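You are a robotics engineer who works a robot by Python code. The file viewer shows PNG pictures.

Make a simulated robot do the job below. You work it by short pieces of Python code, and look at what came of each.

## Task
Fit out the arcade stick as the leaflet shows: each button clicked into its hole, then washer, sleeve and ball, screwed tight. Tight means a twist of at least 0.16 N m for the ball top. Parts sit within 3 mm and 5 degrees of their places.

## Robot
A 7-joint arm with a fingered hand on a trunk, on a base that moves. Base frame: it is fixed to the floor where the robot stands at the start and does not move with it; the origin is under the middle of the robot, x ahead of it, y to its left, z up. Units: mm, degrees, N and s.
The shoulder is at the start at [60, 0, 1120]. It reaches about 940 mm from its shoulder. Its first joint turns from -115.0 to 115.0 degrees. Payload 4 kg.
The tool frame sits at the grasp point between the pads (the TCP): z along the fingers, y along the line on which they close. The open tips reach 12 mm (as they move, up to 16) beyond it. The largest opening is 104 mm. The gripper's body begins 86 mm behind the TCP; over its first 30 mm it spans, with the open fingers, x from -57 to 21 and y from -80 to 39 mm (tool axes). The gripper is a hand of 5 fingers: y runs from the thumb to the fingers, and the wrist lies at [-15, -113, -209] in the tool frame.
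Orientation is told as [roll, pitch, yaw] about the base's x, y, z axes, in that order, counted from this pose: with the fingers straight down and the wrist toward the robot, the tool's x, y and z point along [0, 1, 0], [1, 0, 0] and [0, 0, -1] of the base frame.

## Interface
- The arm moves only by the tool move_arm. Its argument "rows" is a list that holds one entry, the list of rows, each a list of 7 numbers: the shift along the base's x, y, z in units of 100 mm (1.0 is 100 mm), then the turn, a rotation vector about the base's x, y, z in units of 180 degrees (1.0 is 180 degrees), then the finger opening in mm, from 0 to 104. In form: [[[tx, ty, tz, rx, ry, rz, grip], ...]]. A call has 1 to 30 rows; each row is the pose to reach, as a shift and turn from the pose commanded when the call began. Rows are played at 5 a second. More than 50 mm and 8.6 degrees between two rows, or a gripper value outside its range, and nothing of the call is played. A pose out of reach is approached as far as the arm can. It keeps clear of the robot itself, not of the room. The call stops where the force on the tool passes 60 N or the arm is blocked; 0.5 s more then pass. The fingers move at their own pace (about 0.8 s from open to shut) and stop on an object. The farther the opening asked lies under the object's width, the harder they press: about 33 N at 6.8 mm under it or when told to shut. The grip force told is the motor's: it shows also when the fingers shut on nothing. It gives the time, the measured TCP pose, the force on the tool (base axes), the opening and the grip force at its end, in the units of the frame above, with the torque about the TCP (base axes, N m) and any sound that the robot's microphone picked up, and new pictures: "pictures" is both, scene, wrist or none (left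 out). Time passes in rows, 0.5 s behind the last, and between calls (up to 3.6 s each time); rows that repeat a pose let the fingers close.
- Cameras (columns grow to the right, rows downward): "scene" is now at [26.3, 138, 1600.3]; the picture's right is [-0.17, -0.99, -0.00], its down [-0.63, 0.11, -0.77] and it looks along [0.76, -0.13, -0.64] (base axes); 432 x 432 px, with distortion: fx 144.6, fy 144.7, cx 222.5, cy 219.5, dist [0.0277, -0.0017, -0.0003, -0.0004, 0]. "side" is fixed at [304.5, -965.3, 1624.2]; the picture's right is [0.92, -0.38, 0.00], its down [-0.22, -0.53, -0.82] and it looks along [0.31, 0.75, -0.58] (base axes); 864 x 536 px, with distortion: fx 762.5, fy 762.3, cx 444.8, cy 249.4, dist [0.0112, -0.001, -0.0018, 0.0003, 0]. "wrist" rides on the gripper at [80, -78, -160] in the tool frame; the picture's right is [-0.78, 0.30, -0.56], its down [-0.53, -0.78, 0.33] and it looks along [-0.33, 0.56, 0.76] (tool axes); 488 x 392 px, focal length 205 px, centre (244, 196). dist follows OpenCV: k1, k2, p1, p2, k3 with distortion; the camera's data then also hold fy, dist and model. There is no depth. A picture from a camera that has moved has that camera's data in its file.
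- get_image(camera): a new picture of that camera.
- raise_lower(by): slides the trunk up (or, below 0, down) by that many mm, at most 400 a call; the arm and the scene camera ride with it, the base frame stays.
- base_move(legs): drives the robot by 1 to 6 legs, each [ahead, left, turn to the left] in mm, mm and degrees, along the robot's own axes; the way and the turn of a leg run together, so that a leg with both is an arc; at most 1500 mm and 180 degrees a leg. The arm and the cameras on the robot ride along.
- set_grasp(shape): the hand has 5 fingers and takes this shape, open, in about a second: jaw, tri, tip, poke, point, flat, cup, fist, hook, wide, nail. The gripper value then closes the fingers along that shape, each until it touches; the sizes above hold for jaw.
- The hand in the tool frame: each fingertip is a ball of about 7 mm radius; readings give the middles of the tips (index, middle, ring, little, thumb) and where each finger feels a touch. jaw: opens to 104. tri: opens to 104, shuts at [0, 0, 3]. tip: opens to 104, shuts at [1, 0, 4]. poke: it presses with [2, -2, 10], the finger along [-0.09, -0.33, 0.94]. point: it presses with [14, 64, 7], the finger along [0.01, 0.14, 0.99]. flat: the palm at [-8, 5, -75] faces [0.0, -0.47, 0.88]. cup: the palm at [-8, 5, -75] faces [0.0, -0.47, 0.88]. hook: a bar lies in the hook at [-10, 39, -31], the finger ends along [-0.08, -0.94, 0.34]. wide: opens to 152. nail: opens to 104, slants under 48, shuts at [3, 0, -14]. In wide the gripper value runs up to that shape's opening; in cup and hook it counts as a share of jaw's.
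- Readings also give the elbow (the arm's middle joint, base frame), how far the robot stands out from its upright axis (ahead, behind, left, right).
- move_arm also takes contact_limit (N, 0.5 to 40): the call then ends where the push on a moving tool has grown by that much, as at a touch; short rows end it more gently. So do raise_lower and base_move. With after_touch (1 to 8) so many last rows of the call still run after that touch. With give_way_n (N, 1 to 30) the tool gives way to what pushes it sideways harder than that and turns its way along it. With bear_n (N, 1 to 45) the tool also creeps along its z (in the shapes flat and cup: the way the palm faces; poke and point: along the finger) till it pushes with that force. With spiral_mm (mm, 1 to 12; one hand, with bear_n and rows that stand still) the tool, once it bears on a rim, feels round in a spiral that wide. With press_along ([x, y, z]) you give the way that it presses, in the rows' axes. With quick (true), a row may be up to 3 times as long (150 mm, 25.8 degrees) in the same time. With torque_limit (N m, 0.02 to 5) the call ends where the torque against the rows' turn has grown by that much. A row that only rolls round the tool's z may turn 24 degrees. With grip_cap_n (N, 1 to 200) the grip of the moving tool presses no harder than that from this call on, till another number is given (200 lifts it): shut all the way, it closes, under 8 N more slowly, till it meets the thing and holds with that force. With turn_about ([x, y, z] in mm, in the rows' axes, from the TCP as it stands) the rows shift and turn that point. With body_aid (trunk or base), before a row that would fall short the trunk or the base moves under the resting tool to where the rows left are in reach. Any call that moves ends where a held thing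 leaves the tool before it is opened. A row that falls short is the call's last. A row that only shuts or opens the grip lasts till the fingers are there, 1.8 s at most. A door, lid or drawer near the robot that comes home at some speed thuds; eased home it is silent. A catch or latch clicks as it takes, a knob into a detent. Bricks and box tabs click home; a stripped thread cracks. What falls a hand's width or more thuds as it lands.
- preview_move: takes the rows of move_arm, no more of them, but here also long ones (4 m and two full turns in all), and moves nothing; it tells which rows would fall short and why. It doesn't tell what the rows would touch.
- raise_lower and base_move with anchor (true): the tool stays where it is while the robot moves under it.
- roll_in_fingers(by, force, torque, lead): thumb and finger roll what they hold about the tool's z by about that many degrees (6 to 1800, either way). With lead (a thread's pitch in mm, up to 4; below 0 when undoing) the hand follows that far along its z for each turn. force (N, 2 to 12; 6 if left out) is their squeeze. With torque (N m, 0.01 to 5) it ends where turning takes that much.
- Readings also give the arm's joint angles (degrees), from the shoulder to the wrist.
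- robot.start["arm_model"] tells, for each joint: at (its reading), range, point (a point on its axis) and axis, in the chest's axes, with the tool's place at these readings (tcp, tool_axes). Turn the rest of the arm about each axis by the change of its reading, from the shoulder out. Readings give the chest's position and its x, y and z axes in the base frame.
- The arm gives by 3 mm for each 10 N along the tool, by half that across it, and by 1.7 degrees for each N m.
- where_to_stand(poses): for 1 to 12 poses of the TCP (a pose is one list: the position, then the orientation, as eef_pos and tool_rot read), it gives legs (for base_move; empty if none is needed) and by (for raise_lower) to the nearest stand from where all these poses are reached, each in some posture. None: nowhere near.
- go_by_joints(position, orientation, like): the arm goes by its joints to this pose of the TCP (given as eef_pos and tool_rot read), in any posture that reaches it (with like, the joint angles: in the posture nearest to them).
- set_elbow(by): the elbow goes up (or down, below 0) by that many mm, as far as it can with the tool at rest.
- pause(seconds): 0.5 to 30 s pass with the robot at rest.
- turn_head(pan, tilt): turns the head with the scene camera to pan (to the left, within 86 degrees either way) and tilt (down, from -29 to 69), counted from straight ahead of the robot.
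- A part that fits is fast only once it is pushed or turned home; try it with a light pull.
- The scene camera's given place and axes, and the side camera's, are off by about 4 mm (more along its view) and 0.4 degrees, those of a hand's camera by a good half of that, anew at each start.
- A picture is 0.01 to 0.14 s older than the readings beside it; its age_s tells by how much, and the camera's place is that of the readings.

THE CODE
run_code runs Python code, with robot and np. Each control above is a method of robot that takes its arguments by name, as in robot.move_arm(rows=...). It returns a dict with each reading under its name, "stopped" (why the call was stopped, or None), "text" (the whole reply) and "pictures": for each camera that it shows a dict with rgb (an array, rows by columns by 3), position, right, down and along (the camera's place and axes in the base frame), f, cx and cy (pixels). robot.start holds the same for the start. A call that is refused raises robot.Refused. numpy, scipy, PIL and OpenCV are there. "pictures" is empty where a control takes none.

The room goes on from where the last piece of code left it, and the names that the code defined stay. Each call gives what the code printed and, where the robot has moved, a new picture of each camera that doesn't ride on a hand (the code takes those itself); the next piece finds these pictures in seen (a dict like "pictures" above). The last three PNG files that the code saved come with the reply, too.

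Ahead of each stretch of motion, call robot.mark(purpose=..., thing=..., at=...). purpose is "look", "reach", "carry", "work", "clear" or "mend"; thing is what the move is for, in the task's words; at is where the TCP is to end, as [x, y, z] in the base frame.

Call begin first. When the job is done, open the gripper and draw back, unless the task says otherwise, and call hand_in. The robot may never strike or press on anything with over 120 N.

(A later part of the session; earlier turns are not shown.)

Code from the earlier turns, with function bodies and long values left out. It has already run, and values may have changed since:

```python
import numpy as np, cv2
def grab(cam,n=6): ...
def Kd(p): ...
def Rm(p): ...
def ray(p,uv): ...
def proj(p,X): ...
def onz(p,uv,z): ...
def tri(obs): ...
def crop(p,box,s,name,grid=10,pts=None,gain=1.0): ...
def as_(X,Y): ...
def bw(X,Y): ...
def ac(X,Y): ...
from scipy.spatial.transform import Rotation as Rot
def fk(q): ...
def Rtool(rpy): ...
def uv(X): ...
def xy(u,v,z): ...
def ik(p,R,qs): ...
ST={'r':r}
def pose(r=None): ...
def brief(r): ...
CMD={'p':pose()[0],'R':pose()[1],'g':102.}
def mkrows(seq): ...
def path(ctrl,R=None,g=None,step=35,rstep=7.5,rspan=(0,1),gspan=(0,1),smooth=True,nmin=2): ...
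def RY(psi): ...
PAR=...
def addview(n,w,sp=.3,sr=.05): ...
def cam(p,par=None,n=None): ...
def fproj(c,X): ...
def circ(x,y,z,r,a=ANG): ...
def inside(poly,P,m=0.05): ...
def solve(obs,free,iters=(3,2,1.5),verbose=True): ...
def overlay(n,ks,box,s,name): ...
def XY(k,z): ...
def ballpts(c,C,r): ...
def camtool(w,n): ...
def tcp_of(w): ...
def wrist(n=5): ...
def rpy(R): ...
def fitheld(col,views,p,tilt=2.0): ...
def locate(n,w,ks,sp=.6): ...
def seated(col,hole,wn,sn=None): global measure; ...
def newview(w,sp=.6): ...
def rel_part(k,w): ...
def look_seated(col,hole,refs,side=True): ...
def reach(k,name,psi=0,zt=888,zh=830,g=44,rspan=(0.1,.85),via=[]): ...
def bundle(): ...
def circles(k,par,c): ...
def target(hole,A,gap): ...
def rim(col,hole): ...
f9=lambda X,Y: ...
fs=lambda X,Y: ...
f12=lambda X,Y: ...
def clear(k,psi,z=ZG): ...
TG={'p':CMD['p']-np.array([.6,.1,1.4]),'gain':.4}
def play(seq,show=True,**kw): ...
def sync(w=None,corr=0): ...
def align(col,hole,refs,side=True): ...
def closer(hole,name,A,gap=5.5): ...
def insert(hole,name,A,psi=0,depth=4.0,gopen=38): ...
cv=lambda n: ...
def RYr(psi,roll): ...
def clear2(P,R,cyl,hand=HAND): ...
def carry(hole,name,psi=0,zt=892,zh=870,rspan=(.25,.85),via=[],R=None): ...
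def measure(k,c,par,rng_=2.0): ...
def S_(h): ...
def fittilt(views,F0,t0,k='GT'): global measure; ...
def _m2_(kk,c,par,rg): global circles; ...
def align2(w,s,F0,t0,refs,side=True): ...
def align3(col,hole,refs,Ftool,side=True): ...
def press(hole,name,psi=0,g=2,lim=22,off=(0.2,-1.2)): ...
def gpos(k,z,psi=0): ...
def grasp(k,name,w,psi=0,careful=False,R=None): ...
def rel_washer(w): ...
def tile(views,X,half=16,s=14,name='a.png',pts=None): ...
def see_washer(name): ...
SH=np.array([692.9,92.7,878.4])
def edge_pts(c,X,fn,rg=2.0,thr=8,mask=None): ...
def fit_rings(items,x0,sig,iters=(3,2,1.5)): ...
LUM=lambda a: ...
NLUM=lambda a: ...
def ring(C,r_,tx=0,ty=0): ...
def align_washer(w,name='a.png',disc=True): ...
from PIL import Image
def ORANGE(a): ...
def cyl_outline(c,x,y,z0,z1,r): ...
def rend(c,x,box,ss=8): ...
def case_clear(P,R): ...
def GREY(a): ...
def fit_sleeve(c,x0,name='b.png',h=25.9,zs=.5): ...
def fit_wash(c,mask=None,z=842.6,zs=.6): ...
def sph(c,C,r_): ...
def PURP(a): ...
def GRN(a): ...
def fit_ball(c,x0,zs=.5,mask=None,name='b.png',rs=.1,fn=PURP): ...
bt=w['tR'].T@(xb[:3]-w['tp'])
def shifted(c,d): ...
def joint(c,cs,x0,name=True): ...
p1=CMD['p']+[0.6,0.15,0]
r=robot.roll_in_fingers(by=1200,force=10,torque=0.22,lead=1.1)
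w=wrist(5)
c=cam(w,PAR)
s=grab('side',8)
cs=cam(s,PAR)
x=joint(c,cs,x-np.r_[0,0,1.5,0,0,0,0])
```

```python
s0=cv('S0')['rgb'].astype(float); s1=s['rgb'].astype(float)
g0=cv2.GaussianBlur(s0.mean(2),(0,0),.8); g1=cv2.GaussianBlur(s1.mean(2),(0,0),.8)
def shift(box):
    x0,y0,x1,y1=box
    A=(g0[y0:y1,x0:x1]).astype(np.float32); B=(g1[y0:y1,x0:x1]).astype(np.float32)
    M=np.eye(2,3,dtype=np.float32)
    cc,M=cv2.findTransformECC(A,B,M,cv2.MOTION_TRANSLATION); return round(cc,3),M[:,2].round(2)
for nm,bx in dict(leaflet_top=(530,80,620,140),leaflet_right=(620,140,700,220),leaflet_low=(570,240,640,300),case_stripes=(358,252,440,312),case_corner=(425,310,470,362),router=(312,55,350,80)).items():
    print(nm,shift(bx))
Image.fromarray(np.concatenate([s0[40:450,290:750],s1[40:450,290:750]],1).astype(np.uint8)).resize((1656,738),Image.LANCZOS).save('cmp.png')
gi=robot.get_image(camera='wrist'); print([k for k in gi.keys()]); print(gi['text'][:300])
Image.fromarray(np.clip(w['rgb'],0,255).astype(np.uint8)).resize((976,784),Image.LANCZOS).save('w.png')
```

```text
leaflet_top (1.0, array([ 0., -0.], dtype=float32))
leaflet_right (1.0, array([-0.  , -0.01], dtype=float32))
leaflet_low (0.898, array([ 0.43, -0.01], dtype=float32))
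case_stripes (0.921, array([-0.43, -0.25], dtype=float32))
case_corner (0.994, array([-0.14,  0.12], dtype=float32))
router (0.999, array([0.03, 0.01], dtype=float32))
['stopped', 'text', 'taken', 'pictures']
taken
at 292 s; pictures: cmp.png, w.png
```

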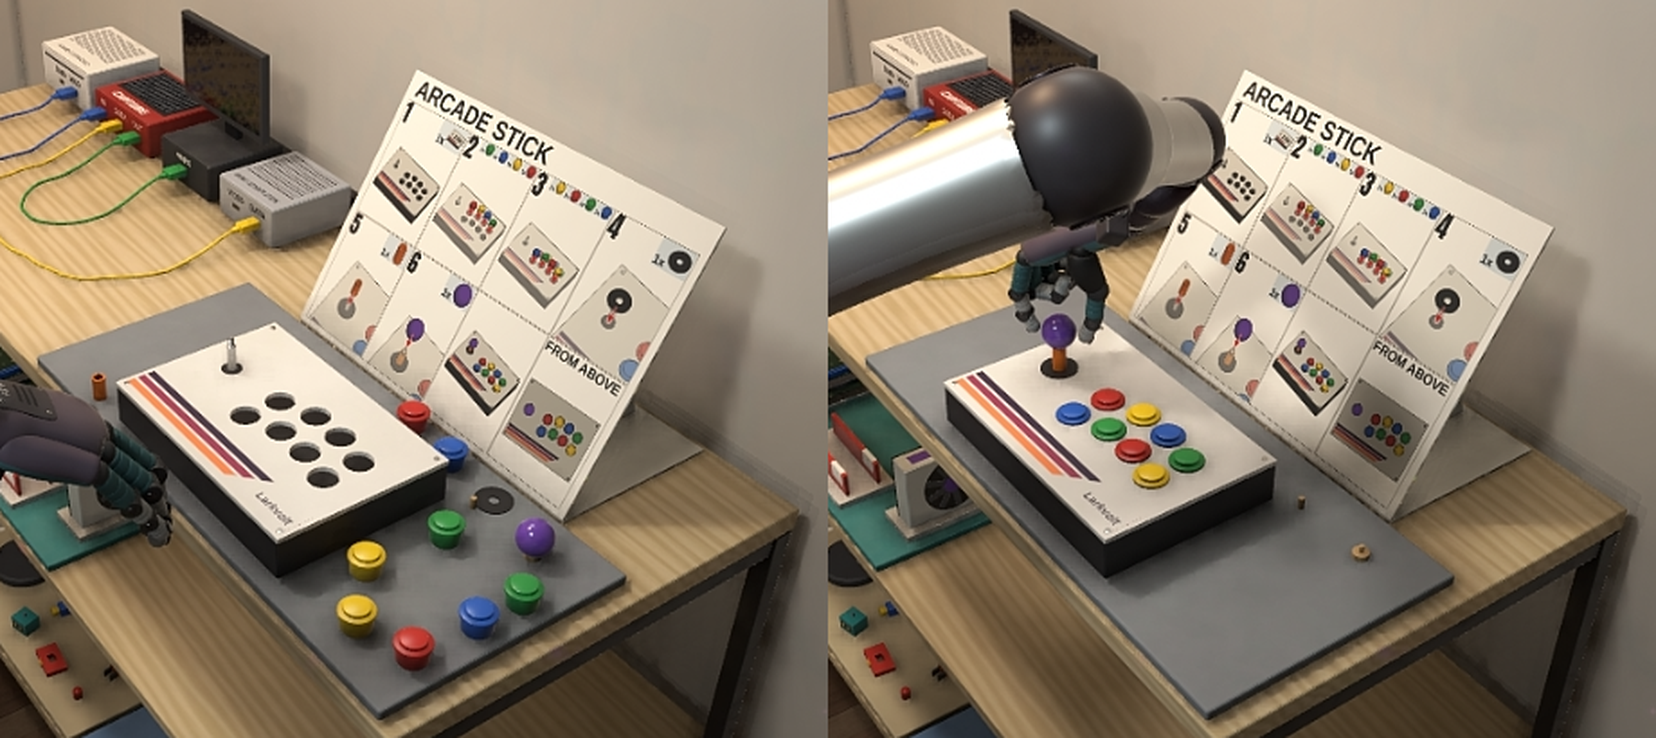

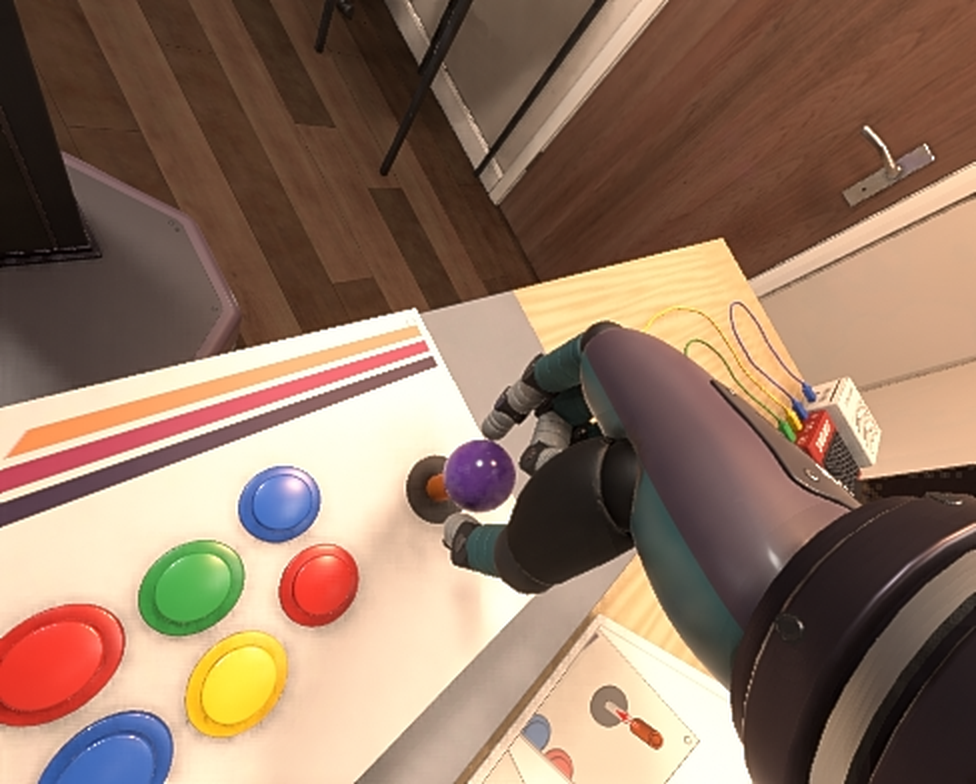

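```python
d=w['tR']@np.array([-2.8,0.8,1.2]); p1=CMD['p']+d
robot.mark(purpose='work',thing='ball top',at=[float(v) for v in p1])
r=play([(p1,CMD['R'],38),(p1,CMD['R'],0)],grip_cap_n=14)
print(r['text'].split('joint angles')[0])
R0=CMD['R'].copy(); p1=CMD['p'].copy()
seq=[(p1,Rot.from_rotvec([0,0,-np.radians(1.5*(i+1))]).as_matrix()@R0,0) for i in range(16)]
r=play(seq,show=False,torque_limit=0.2)
print(r['text'])
w=wrist(5); TG['gain']=1; sync(w); c=cam(w,PAR); s=grab('side',8); cs=cam(s,PAR); print(w['tp'])
x=joint(c,cs,x); print('ball',x[:3].round(2),'view offset',x[3:6].round(2),'r',x[6].round(2),'in tool',(w['tR'].T@(x[:3]+x[3:6]-w['tp'])).round(2))
```

```text
{'clock': 293.0, 'stopped': None, 'eef_pos': [692.5, 94.3, 889.9], 'tool_rot': [0.1, 0.0, 137.6], 'contact_force': [-1.6, -0.2, 1.2], 'moment': [0.0, 0.01, 0.06], 'opening': 30.6, 'grip_force': 14.3}
   fingertips: [[0.2, 20.1, 4.1], [-9.3, -4.2, -52.4], [-25.1, -6.5, -59.8], [-35.9, -8.3, -66.6], [-0.2, -21.4, 3.2]]
   touch: [[0.1, 16.9, 4.3], -, -, -, [1.1, -16.7, 4.5]]
   joints allow a turn about the tool's z of: [130.0, -100.0]
clock: 293.0
eef_pos: [692.5, 94.3, 889.9]
tool_rot: [0.1, 0.0, 137.6]
contact_force: [-1.6, -0.2, 1.2]
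moment: [0.0, 0.01, 0.06]
opening: 30.6
grip_force: 14.3
shape: tip
fingertips: [[0.2, 20.1, 4.1], [-9.3, -4.2, -52.4], [-25.1, -6.5, -59.8], [-35.9, -8.3, -66.6], [-0.2, -21.4, 3.2]]
touch: [[0.1, 16.9, 4.3], -, -, -, [1.1, -16.7, 4.5]]

clock: 297.2
eef_pos: [692.8, 94.2, 890.0]
tool_rot: [0.2, 0.1, 124.8]
contact_force: [1.1, 2.8, -0.3]
moment: [0.06, 0.03, 0.23]
opening: 29.8
grip_force: 14.0
shape: tip
fingertips: [[0.2, 20.1, 4.1], [-9.0, -2.2, -57.7], [-25.0, -3.4, -65.6], [-36.2, -4.3, -70.8], [-2.1, -20.8, 2.0]]
touch: [[0.1, 17.5, 4.3], -, -, -, [-1.1, -16.8, 2.7]]
joint angles: [30.9, 67.3, 58.4, 84.3, -19.4, 59.0, -93.2]
elbow: [576.1, -241.4, 1260.4]
joints allow a turn about the tool's z of: [120.0, -120.0]
trunk travel left (down, up): [-702.0, 288.0]
robot x, y, heading: [212.4, -149.5, 12.1]
stands out: [635.0, 276.0, 276.0, 276.0]
chest position: [214.3, -147.3, 1122.6]
chest axes: [[0.9771, 0.2129, -0.0021], [-0.2129, 0.9771, -0.0005], [0.002, 0.001, 1.0]]
head pan, tilt: [-9.6, 39.7]
stopped in row 10: the torque grew by the amount asked; the commanded pose is now the measured one
[694.02835424  93.1698635  889.79093018]
pts [28, 40, 15] med 0.11
ball [693.25  91.69 886.9 ] view offset [0.59 0.51 0.02] r 16.87 in tool [ 0.7  -0.67  2.87]
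at 297 s; pictures: scene, side, b.png, c.png
```

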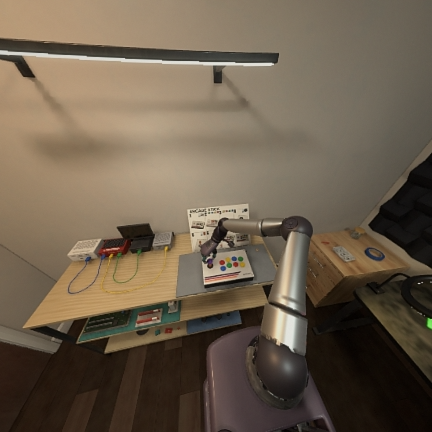

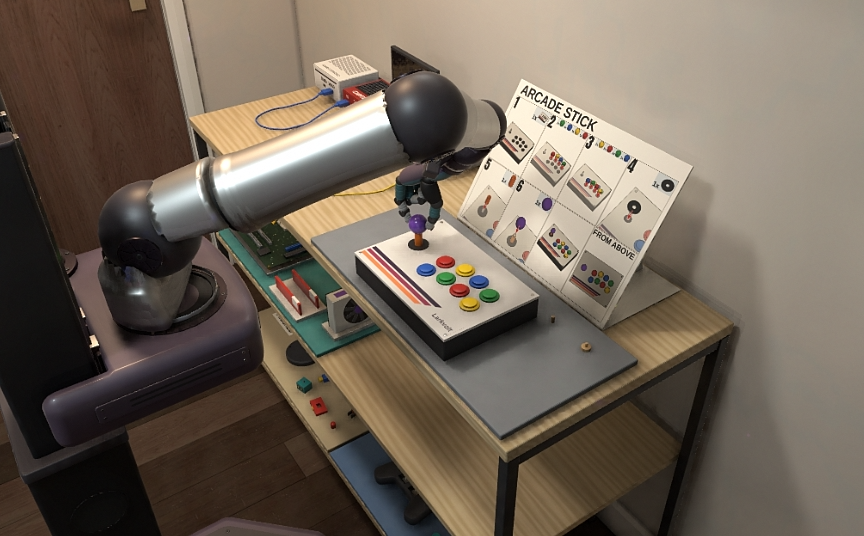

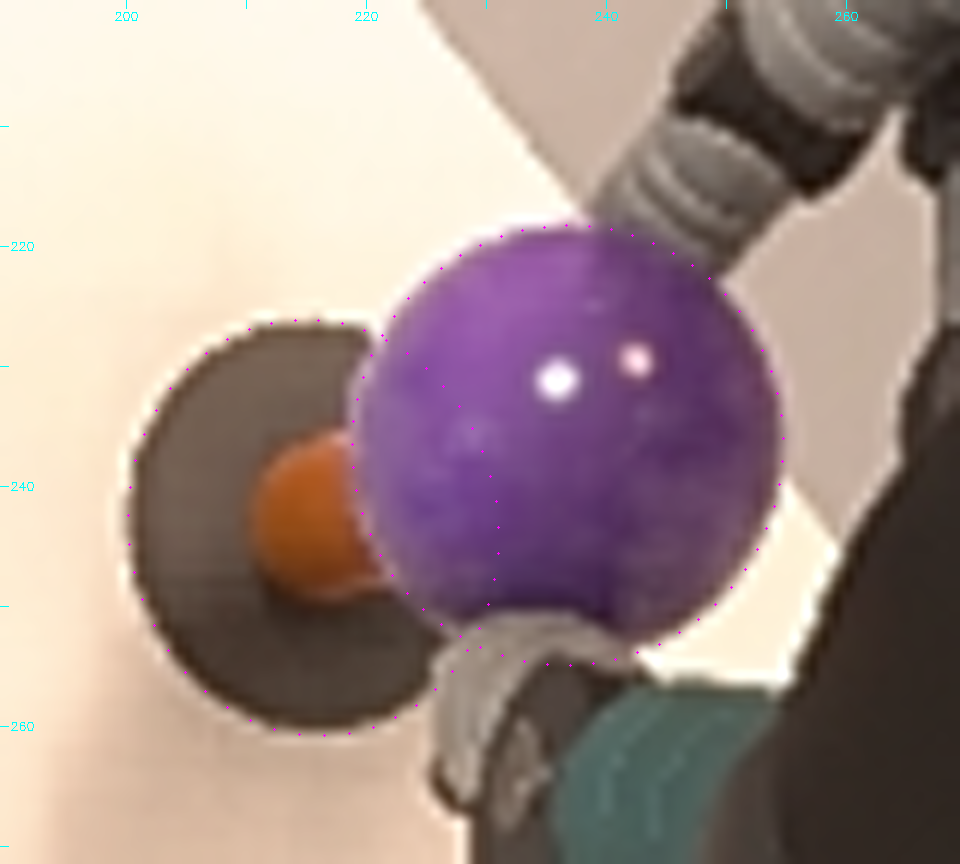

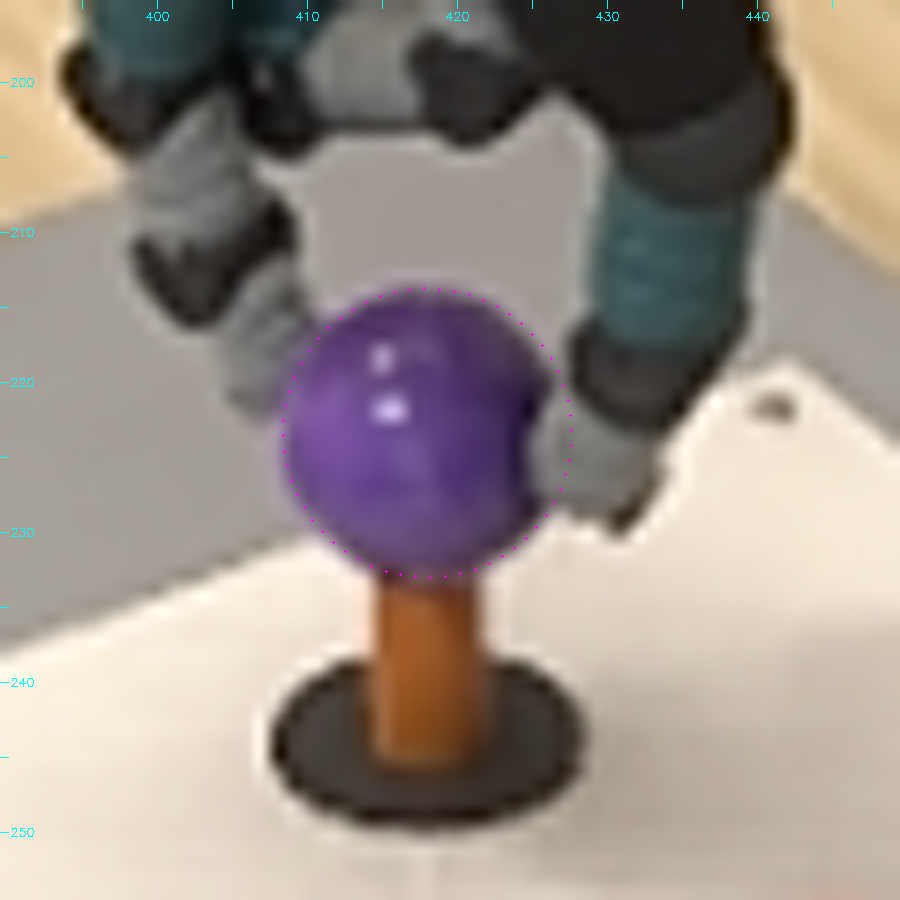

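```python
p1=CMD['p'].copy()
robot.mark(purpose='work',thing='ball top',at=[float(v) for v in p1+[0,0,2]])
r=play([(p1+[0,0,z],CMD['R'],0) for z in (1,2,3)],contact_limit=3.5)
print(r['contact_force'],r['moment'])
s=grab('side',8); cs=cam(s,PAR); w=wrist(4); c=cam(w,PAR)
x2=joint(c,cs,x,name=False); print('ball',x2[:3].round(2))
ok=(r['contact_force'][2]<-2) and abs(x2[2]-x[2])<0.8
print('holds',ok)
if ok:
    p0=CMD['p'].copy(); end=np.array([610,60,1010.])
    robot.mark(purpose='clear',thing='ball top',at=[float(v) for v in end])
    r=play([(p0,CMD['R'],55)])
    seq=path([[p0[0],p0[1],950],end],g=70,step=30)
    pv=robot.preview_move(rows=mkrows(seq))['text']; print(pv.split('\n')[0])
    if pv.startswith('every row'): r=play(seq)
```

```text
{'clock': 298.4, 'stopped': "stopped in row 3: the force on the tool changed by as much as was asked; the commanded pose now lies on the row's line, as far along as the tool got", 'eef_pos': [693.9, 94.3, 892.8], 'tool_rot': [0.3, 0.4, 125.1], 'contact_force': [0.6, 1.4, 0.5], 'moment': [-0.04, -0.07, 0.19], 'opening': 29.4, 'grip_force': 14.5}
   fingertips: [[0.2, 20.1, 4.1], [-9.0, -2.2, -57.7], [-25.0, -3.4, -65.6], [-36.2, -4.3, -70.8], [3.2, -20.9, 3.1]]
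   touch: [[-0.3, 17.1, 4.0], -, -, -, [3.3, -15.3, 5.0]]
   joints allow a turn about the tool's z of: [120.0, -120.0]
   stopped in row 3: the force on the tool changed by as much as was asked; the commanded pose now lies on the row's line, as far along as the tool got
[0.6, 1.4, 0.5] [-0.04, -0.07, 0.19]
pts [27, 36, 13] med 0.1
ball [693.2   91.9  886.89]
holds False
at 298 s; pictures: scene, side
```

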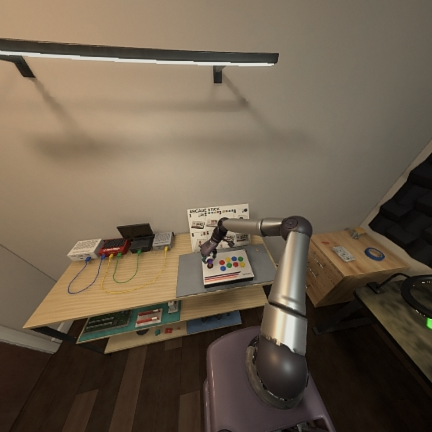

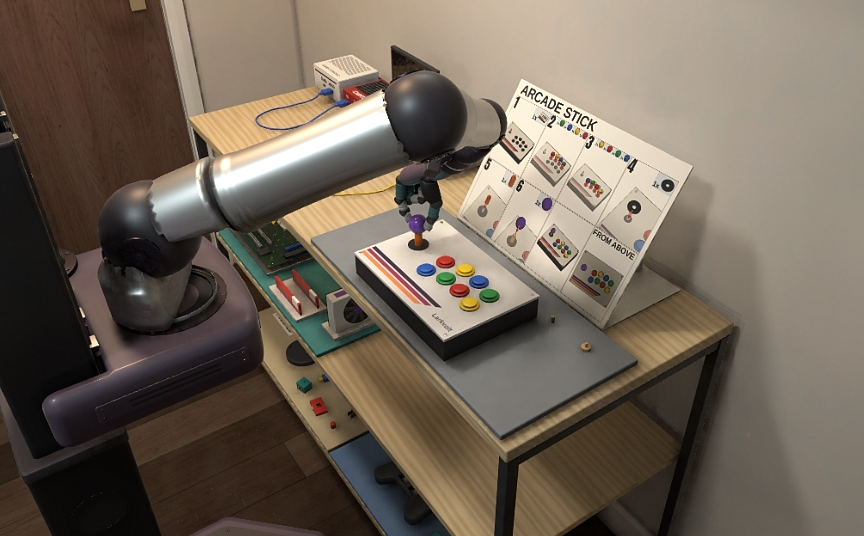

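```python
p0=CMD['p'].copy(); end=np.array([610,60,1010.])
robot.mark(purpose='clear',thing='ball top',at=[float(v) for v in end])
r=play([(p0,CMD['R'],55)])
seq=path([[p0[0],p0[1],950],end],g=70,step=30)
pv=robot.preview_move(rows=mkrows(seq))['text']; print(pv.split('\n')[0])
if pv.startswith('every row'): r=play(seq)
w=wrist(6); s=grab('side',10); cs=cam(s,PAR); c=cam(w,PAR)
Image.fromarray(np.clip(w['rgb'],0,255).astype(np.uint8)).resize((976,784),Image.LANCZOS).save('w.png')
crop(cs,(345,195,650,370),4,'c.png',gain=1.1,grid=0)
```

```text
{'clock': 300.1, 'stopped': None, 'eef_pos': [693.2, 94.6, 893.1], 'tool_rot': [0.3, 0.3, 124.5], 'contact_force': [-0.3, 0.1, -0.7], 'moment': [0.02, 0.02, 0.03], 'opening': 55.1, 'grip_force': 0.1}
   mean force: [0.22, 0.3, 0.35]
   fingertips: [[0.0, 34.9, 3.8], [-8.5, -3.8, -47.0], [-24.7, -7.1, -55.2], [-36.6, -7.6, -62.7], [0.1, -36.1, 3.7]]
   joints allow a turn about the tool's z of: [120.0, -120.0]
every row is in reach
{'clock': 301.9, 'stopped': None, 'eef_pos': [609.3, 57.8, 1010.0], 'tool_rot': [0.3, 0.3, 124.5], 'contact_force': [0.4, 0.5, -0.3], 'moment': [0.0, 0.0, -0.01], 'opening': 67.7, 'grip_force': 0.0}
   fingertips: [[0.0, 42.2, 4.0], [-8.5, -3.8, -47.0], [-25.3, -7.0, -55.2], [-36.6, -7.6, -62.7], [0.5, -41.5, 2.5]]
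   joints allow a turn about the tool's z of: [90.0, -130.0]
at 302 s; pictures: scene, side, w.png, c.png
```

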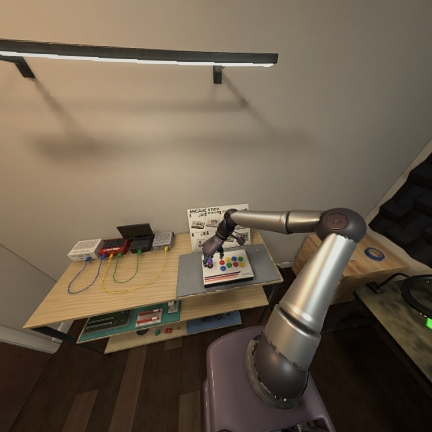

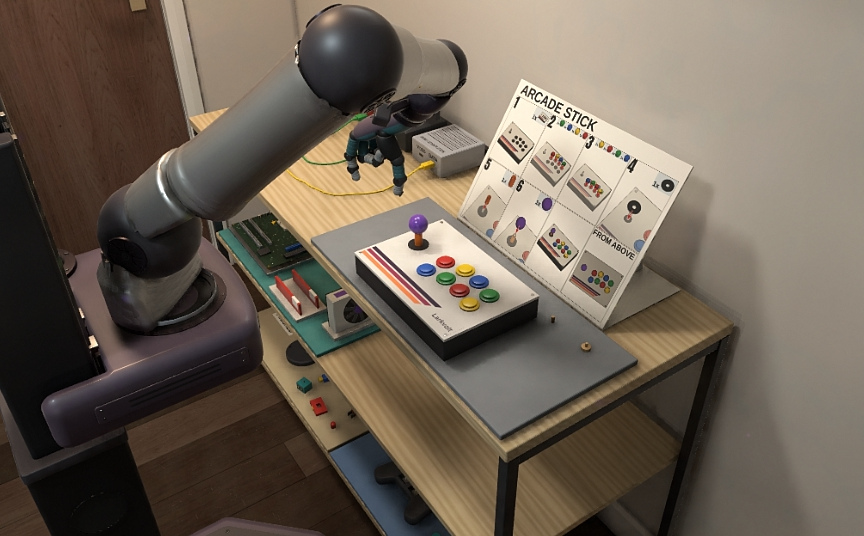

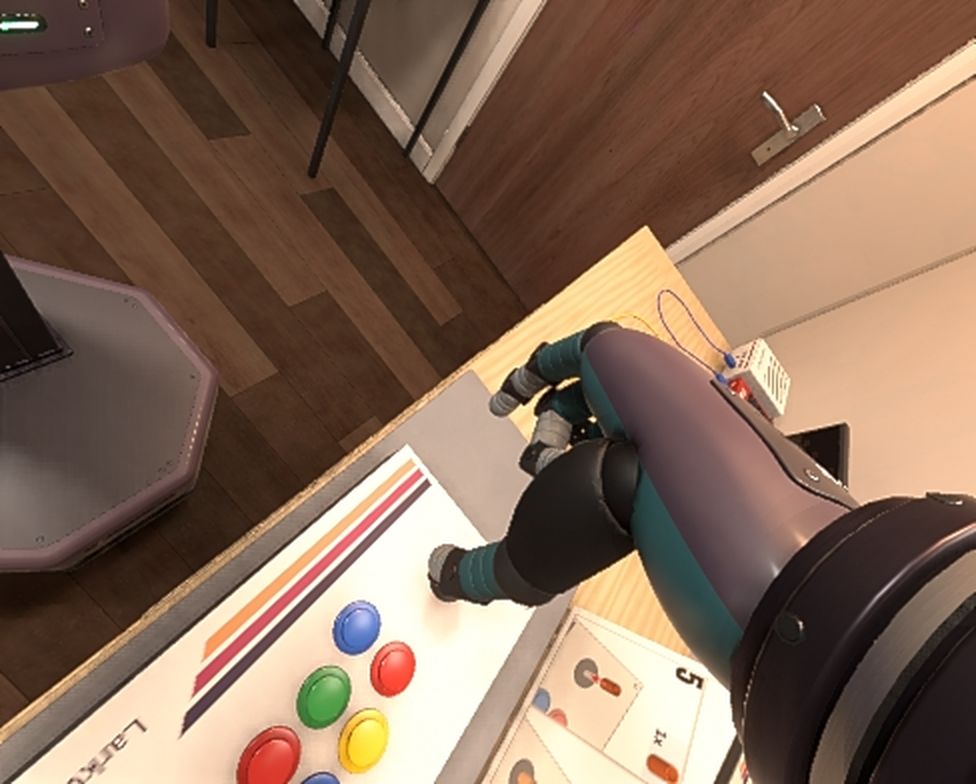

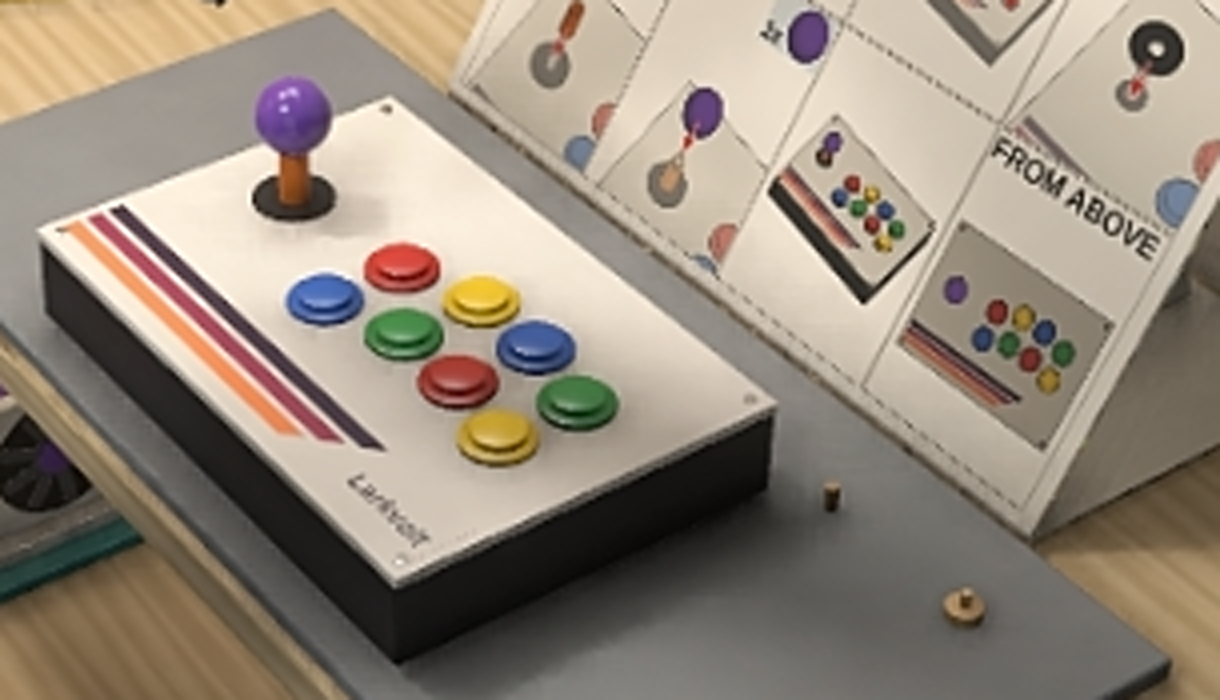

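```python
pts=[]
for k in ['hB1','hB2','hB3','hB4','hF1','hF2','hF3','hF4']:
    h=XY(k,842.8)
    def SAT(a):
        a=np.asarray(a,float); return -(a.max(-1)-a.min(-1))
    y=fit_rings([(cs,lambda y:ring([y[0],y[1],y[2]],y[3],y[4],y[5]),lambda a:np.asarray(a,float).min(-1),None)],[*h,17.5,0,0],[.3,.3,4,2,5,5],iters=(3,2,1.5))
    print(k,'z %.1f r %.1f tilt %.1f %.1f'%tuple(y[2:]))
    pts.append(fproj(cs,ring(y[:3],y[3],y[4],y[5])))
xb=fit_rings([(cs,lambda x:sph(cs,x[:3],x[3]),PURP,None)],[692.1,91.3,886.8,16.85],[1,.3,3,.2]); print('ball',xb.round(1))
yw=fit_wash(cs,mask=lambda p:not(413<p[0]<423 and p[1]<241),zs=.05); print('washer',yw.round(1))
crop(cs,(400,208,510,318),9,'c.png',gain=1.1,grid=0)
```

```text
pts [48] med 0.13
hB1 z 842.6 r 16.9 tilt 3.7 -1.8
pts [48] med 0.15
hB2 z 842.3 r 17.0 tilt 2.6 -2.4
pts [48] med 0.1
hB3 z 842.3 r 16.9 tilt 3.0 -2.4
pts [48] med 0.09
hB4 z 842.3 r 17.0 tilt 3.1 -2.2
pts [48] med 0.1
hF1 z 842.4 r 16.7 tilt 3.9 -1.7
pts [48] med 0.1
hF2 z 842.4 r 17.1 tilt 3.3 -1.5
pts [48] med 0.1
hF3 z 842.3 r 17.1 tilt 2.4 -1.9
pts [47] med 0.09
hF4 z 842.4 r 17.1 tilt 2.6 -2.7
pts [54] med 0.11
ball [692.1  91.3 886.5  16.7]
pts [40] med 0.11
washer [691.9  91.3 842.6  19. ]
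at 302 s; pictures: c.png
```

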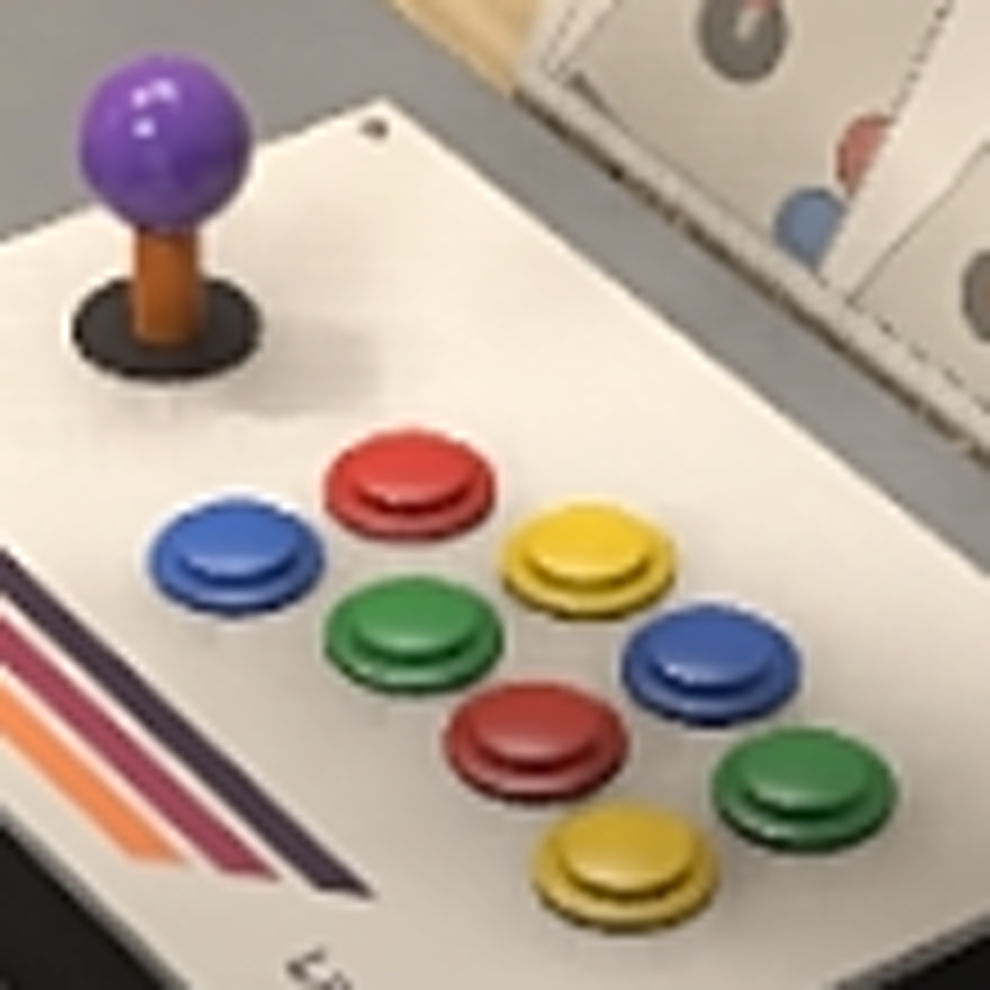

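Request:
hand_in()

```text
Handed in.
```

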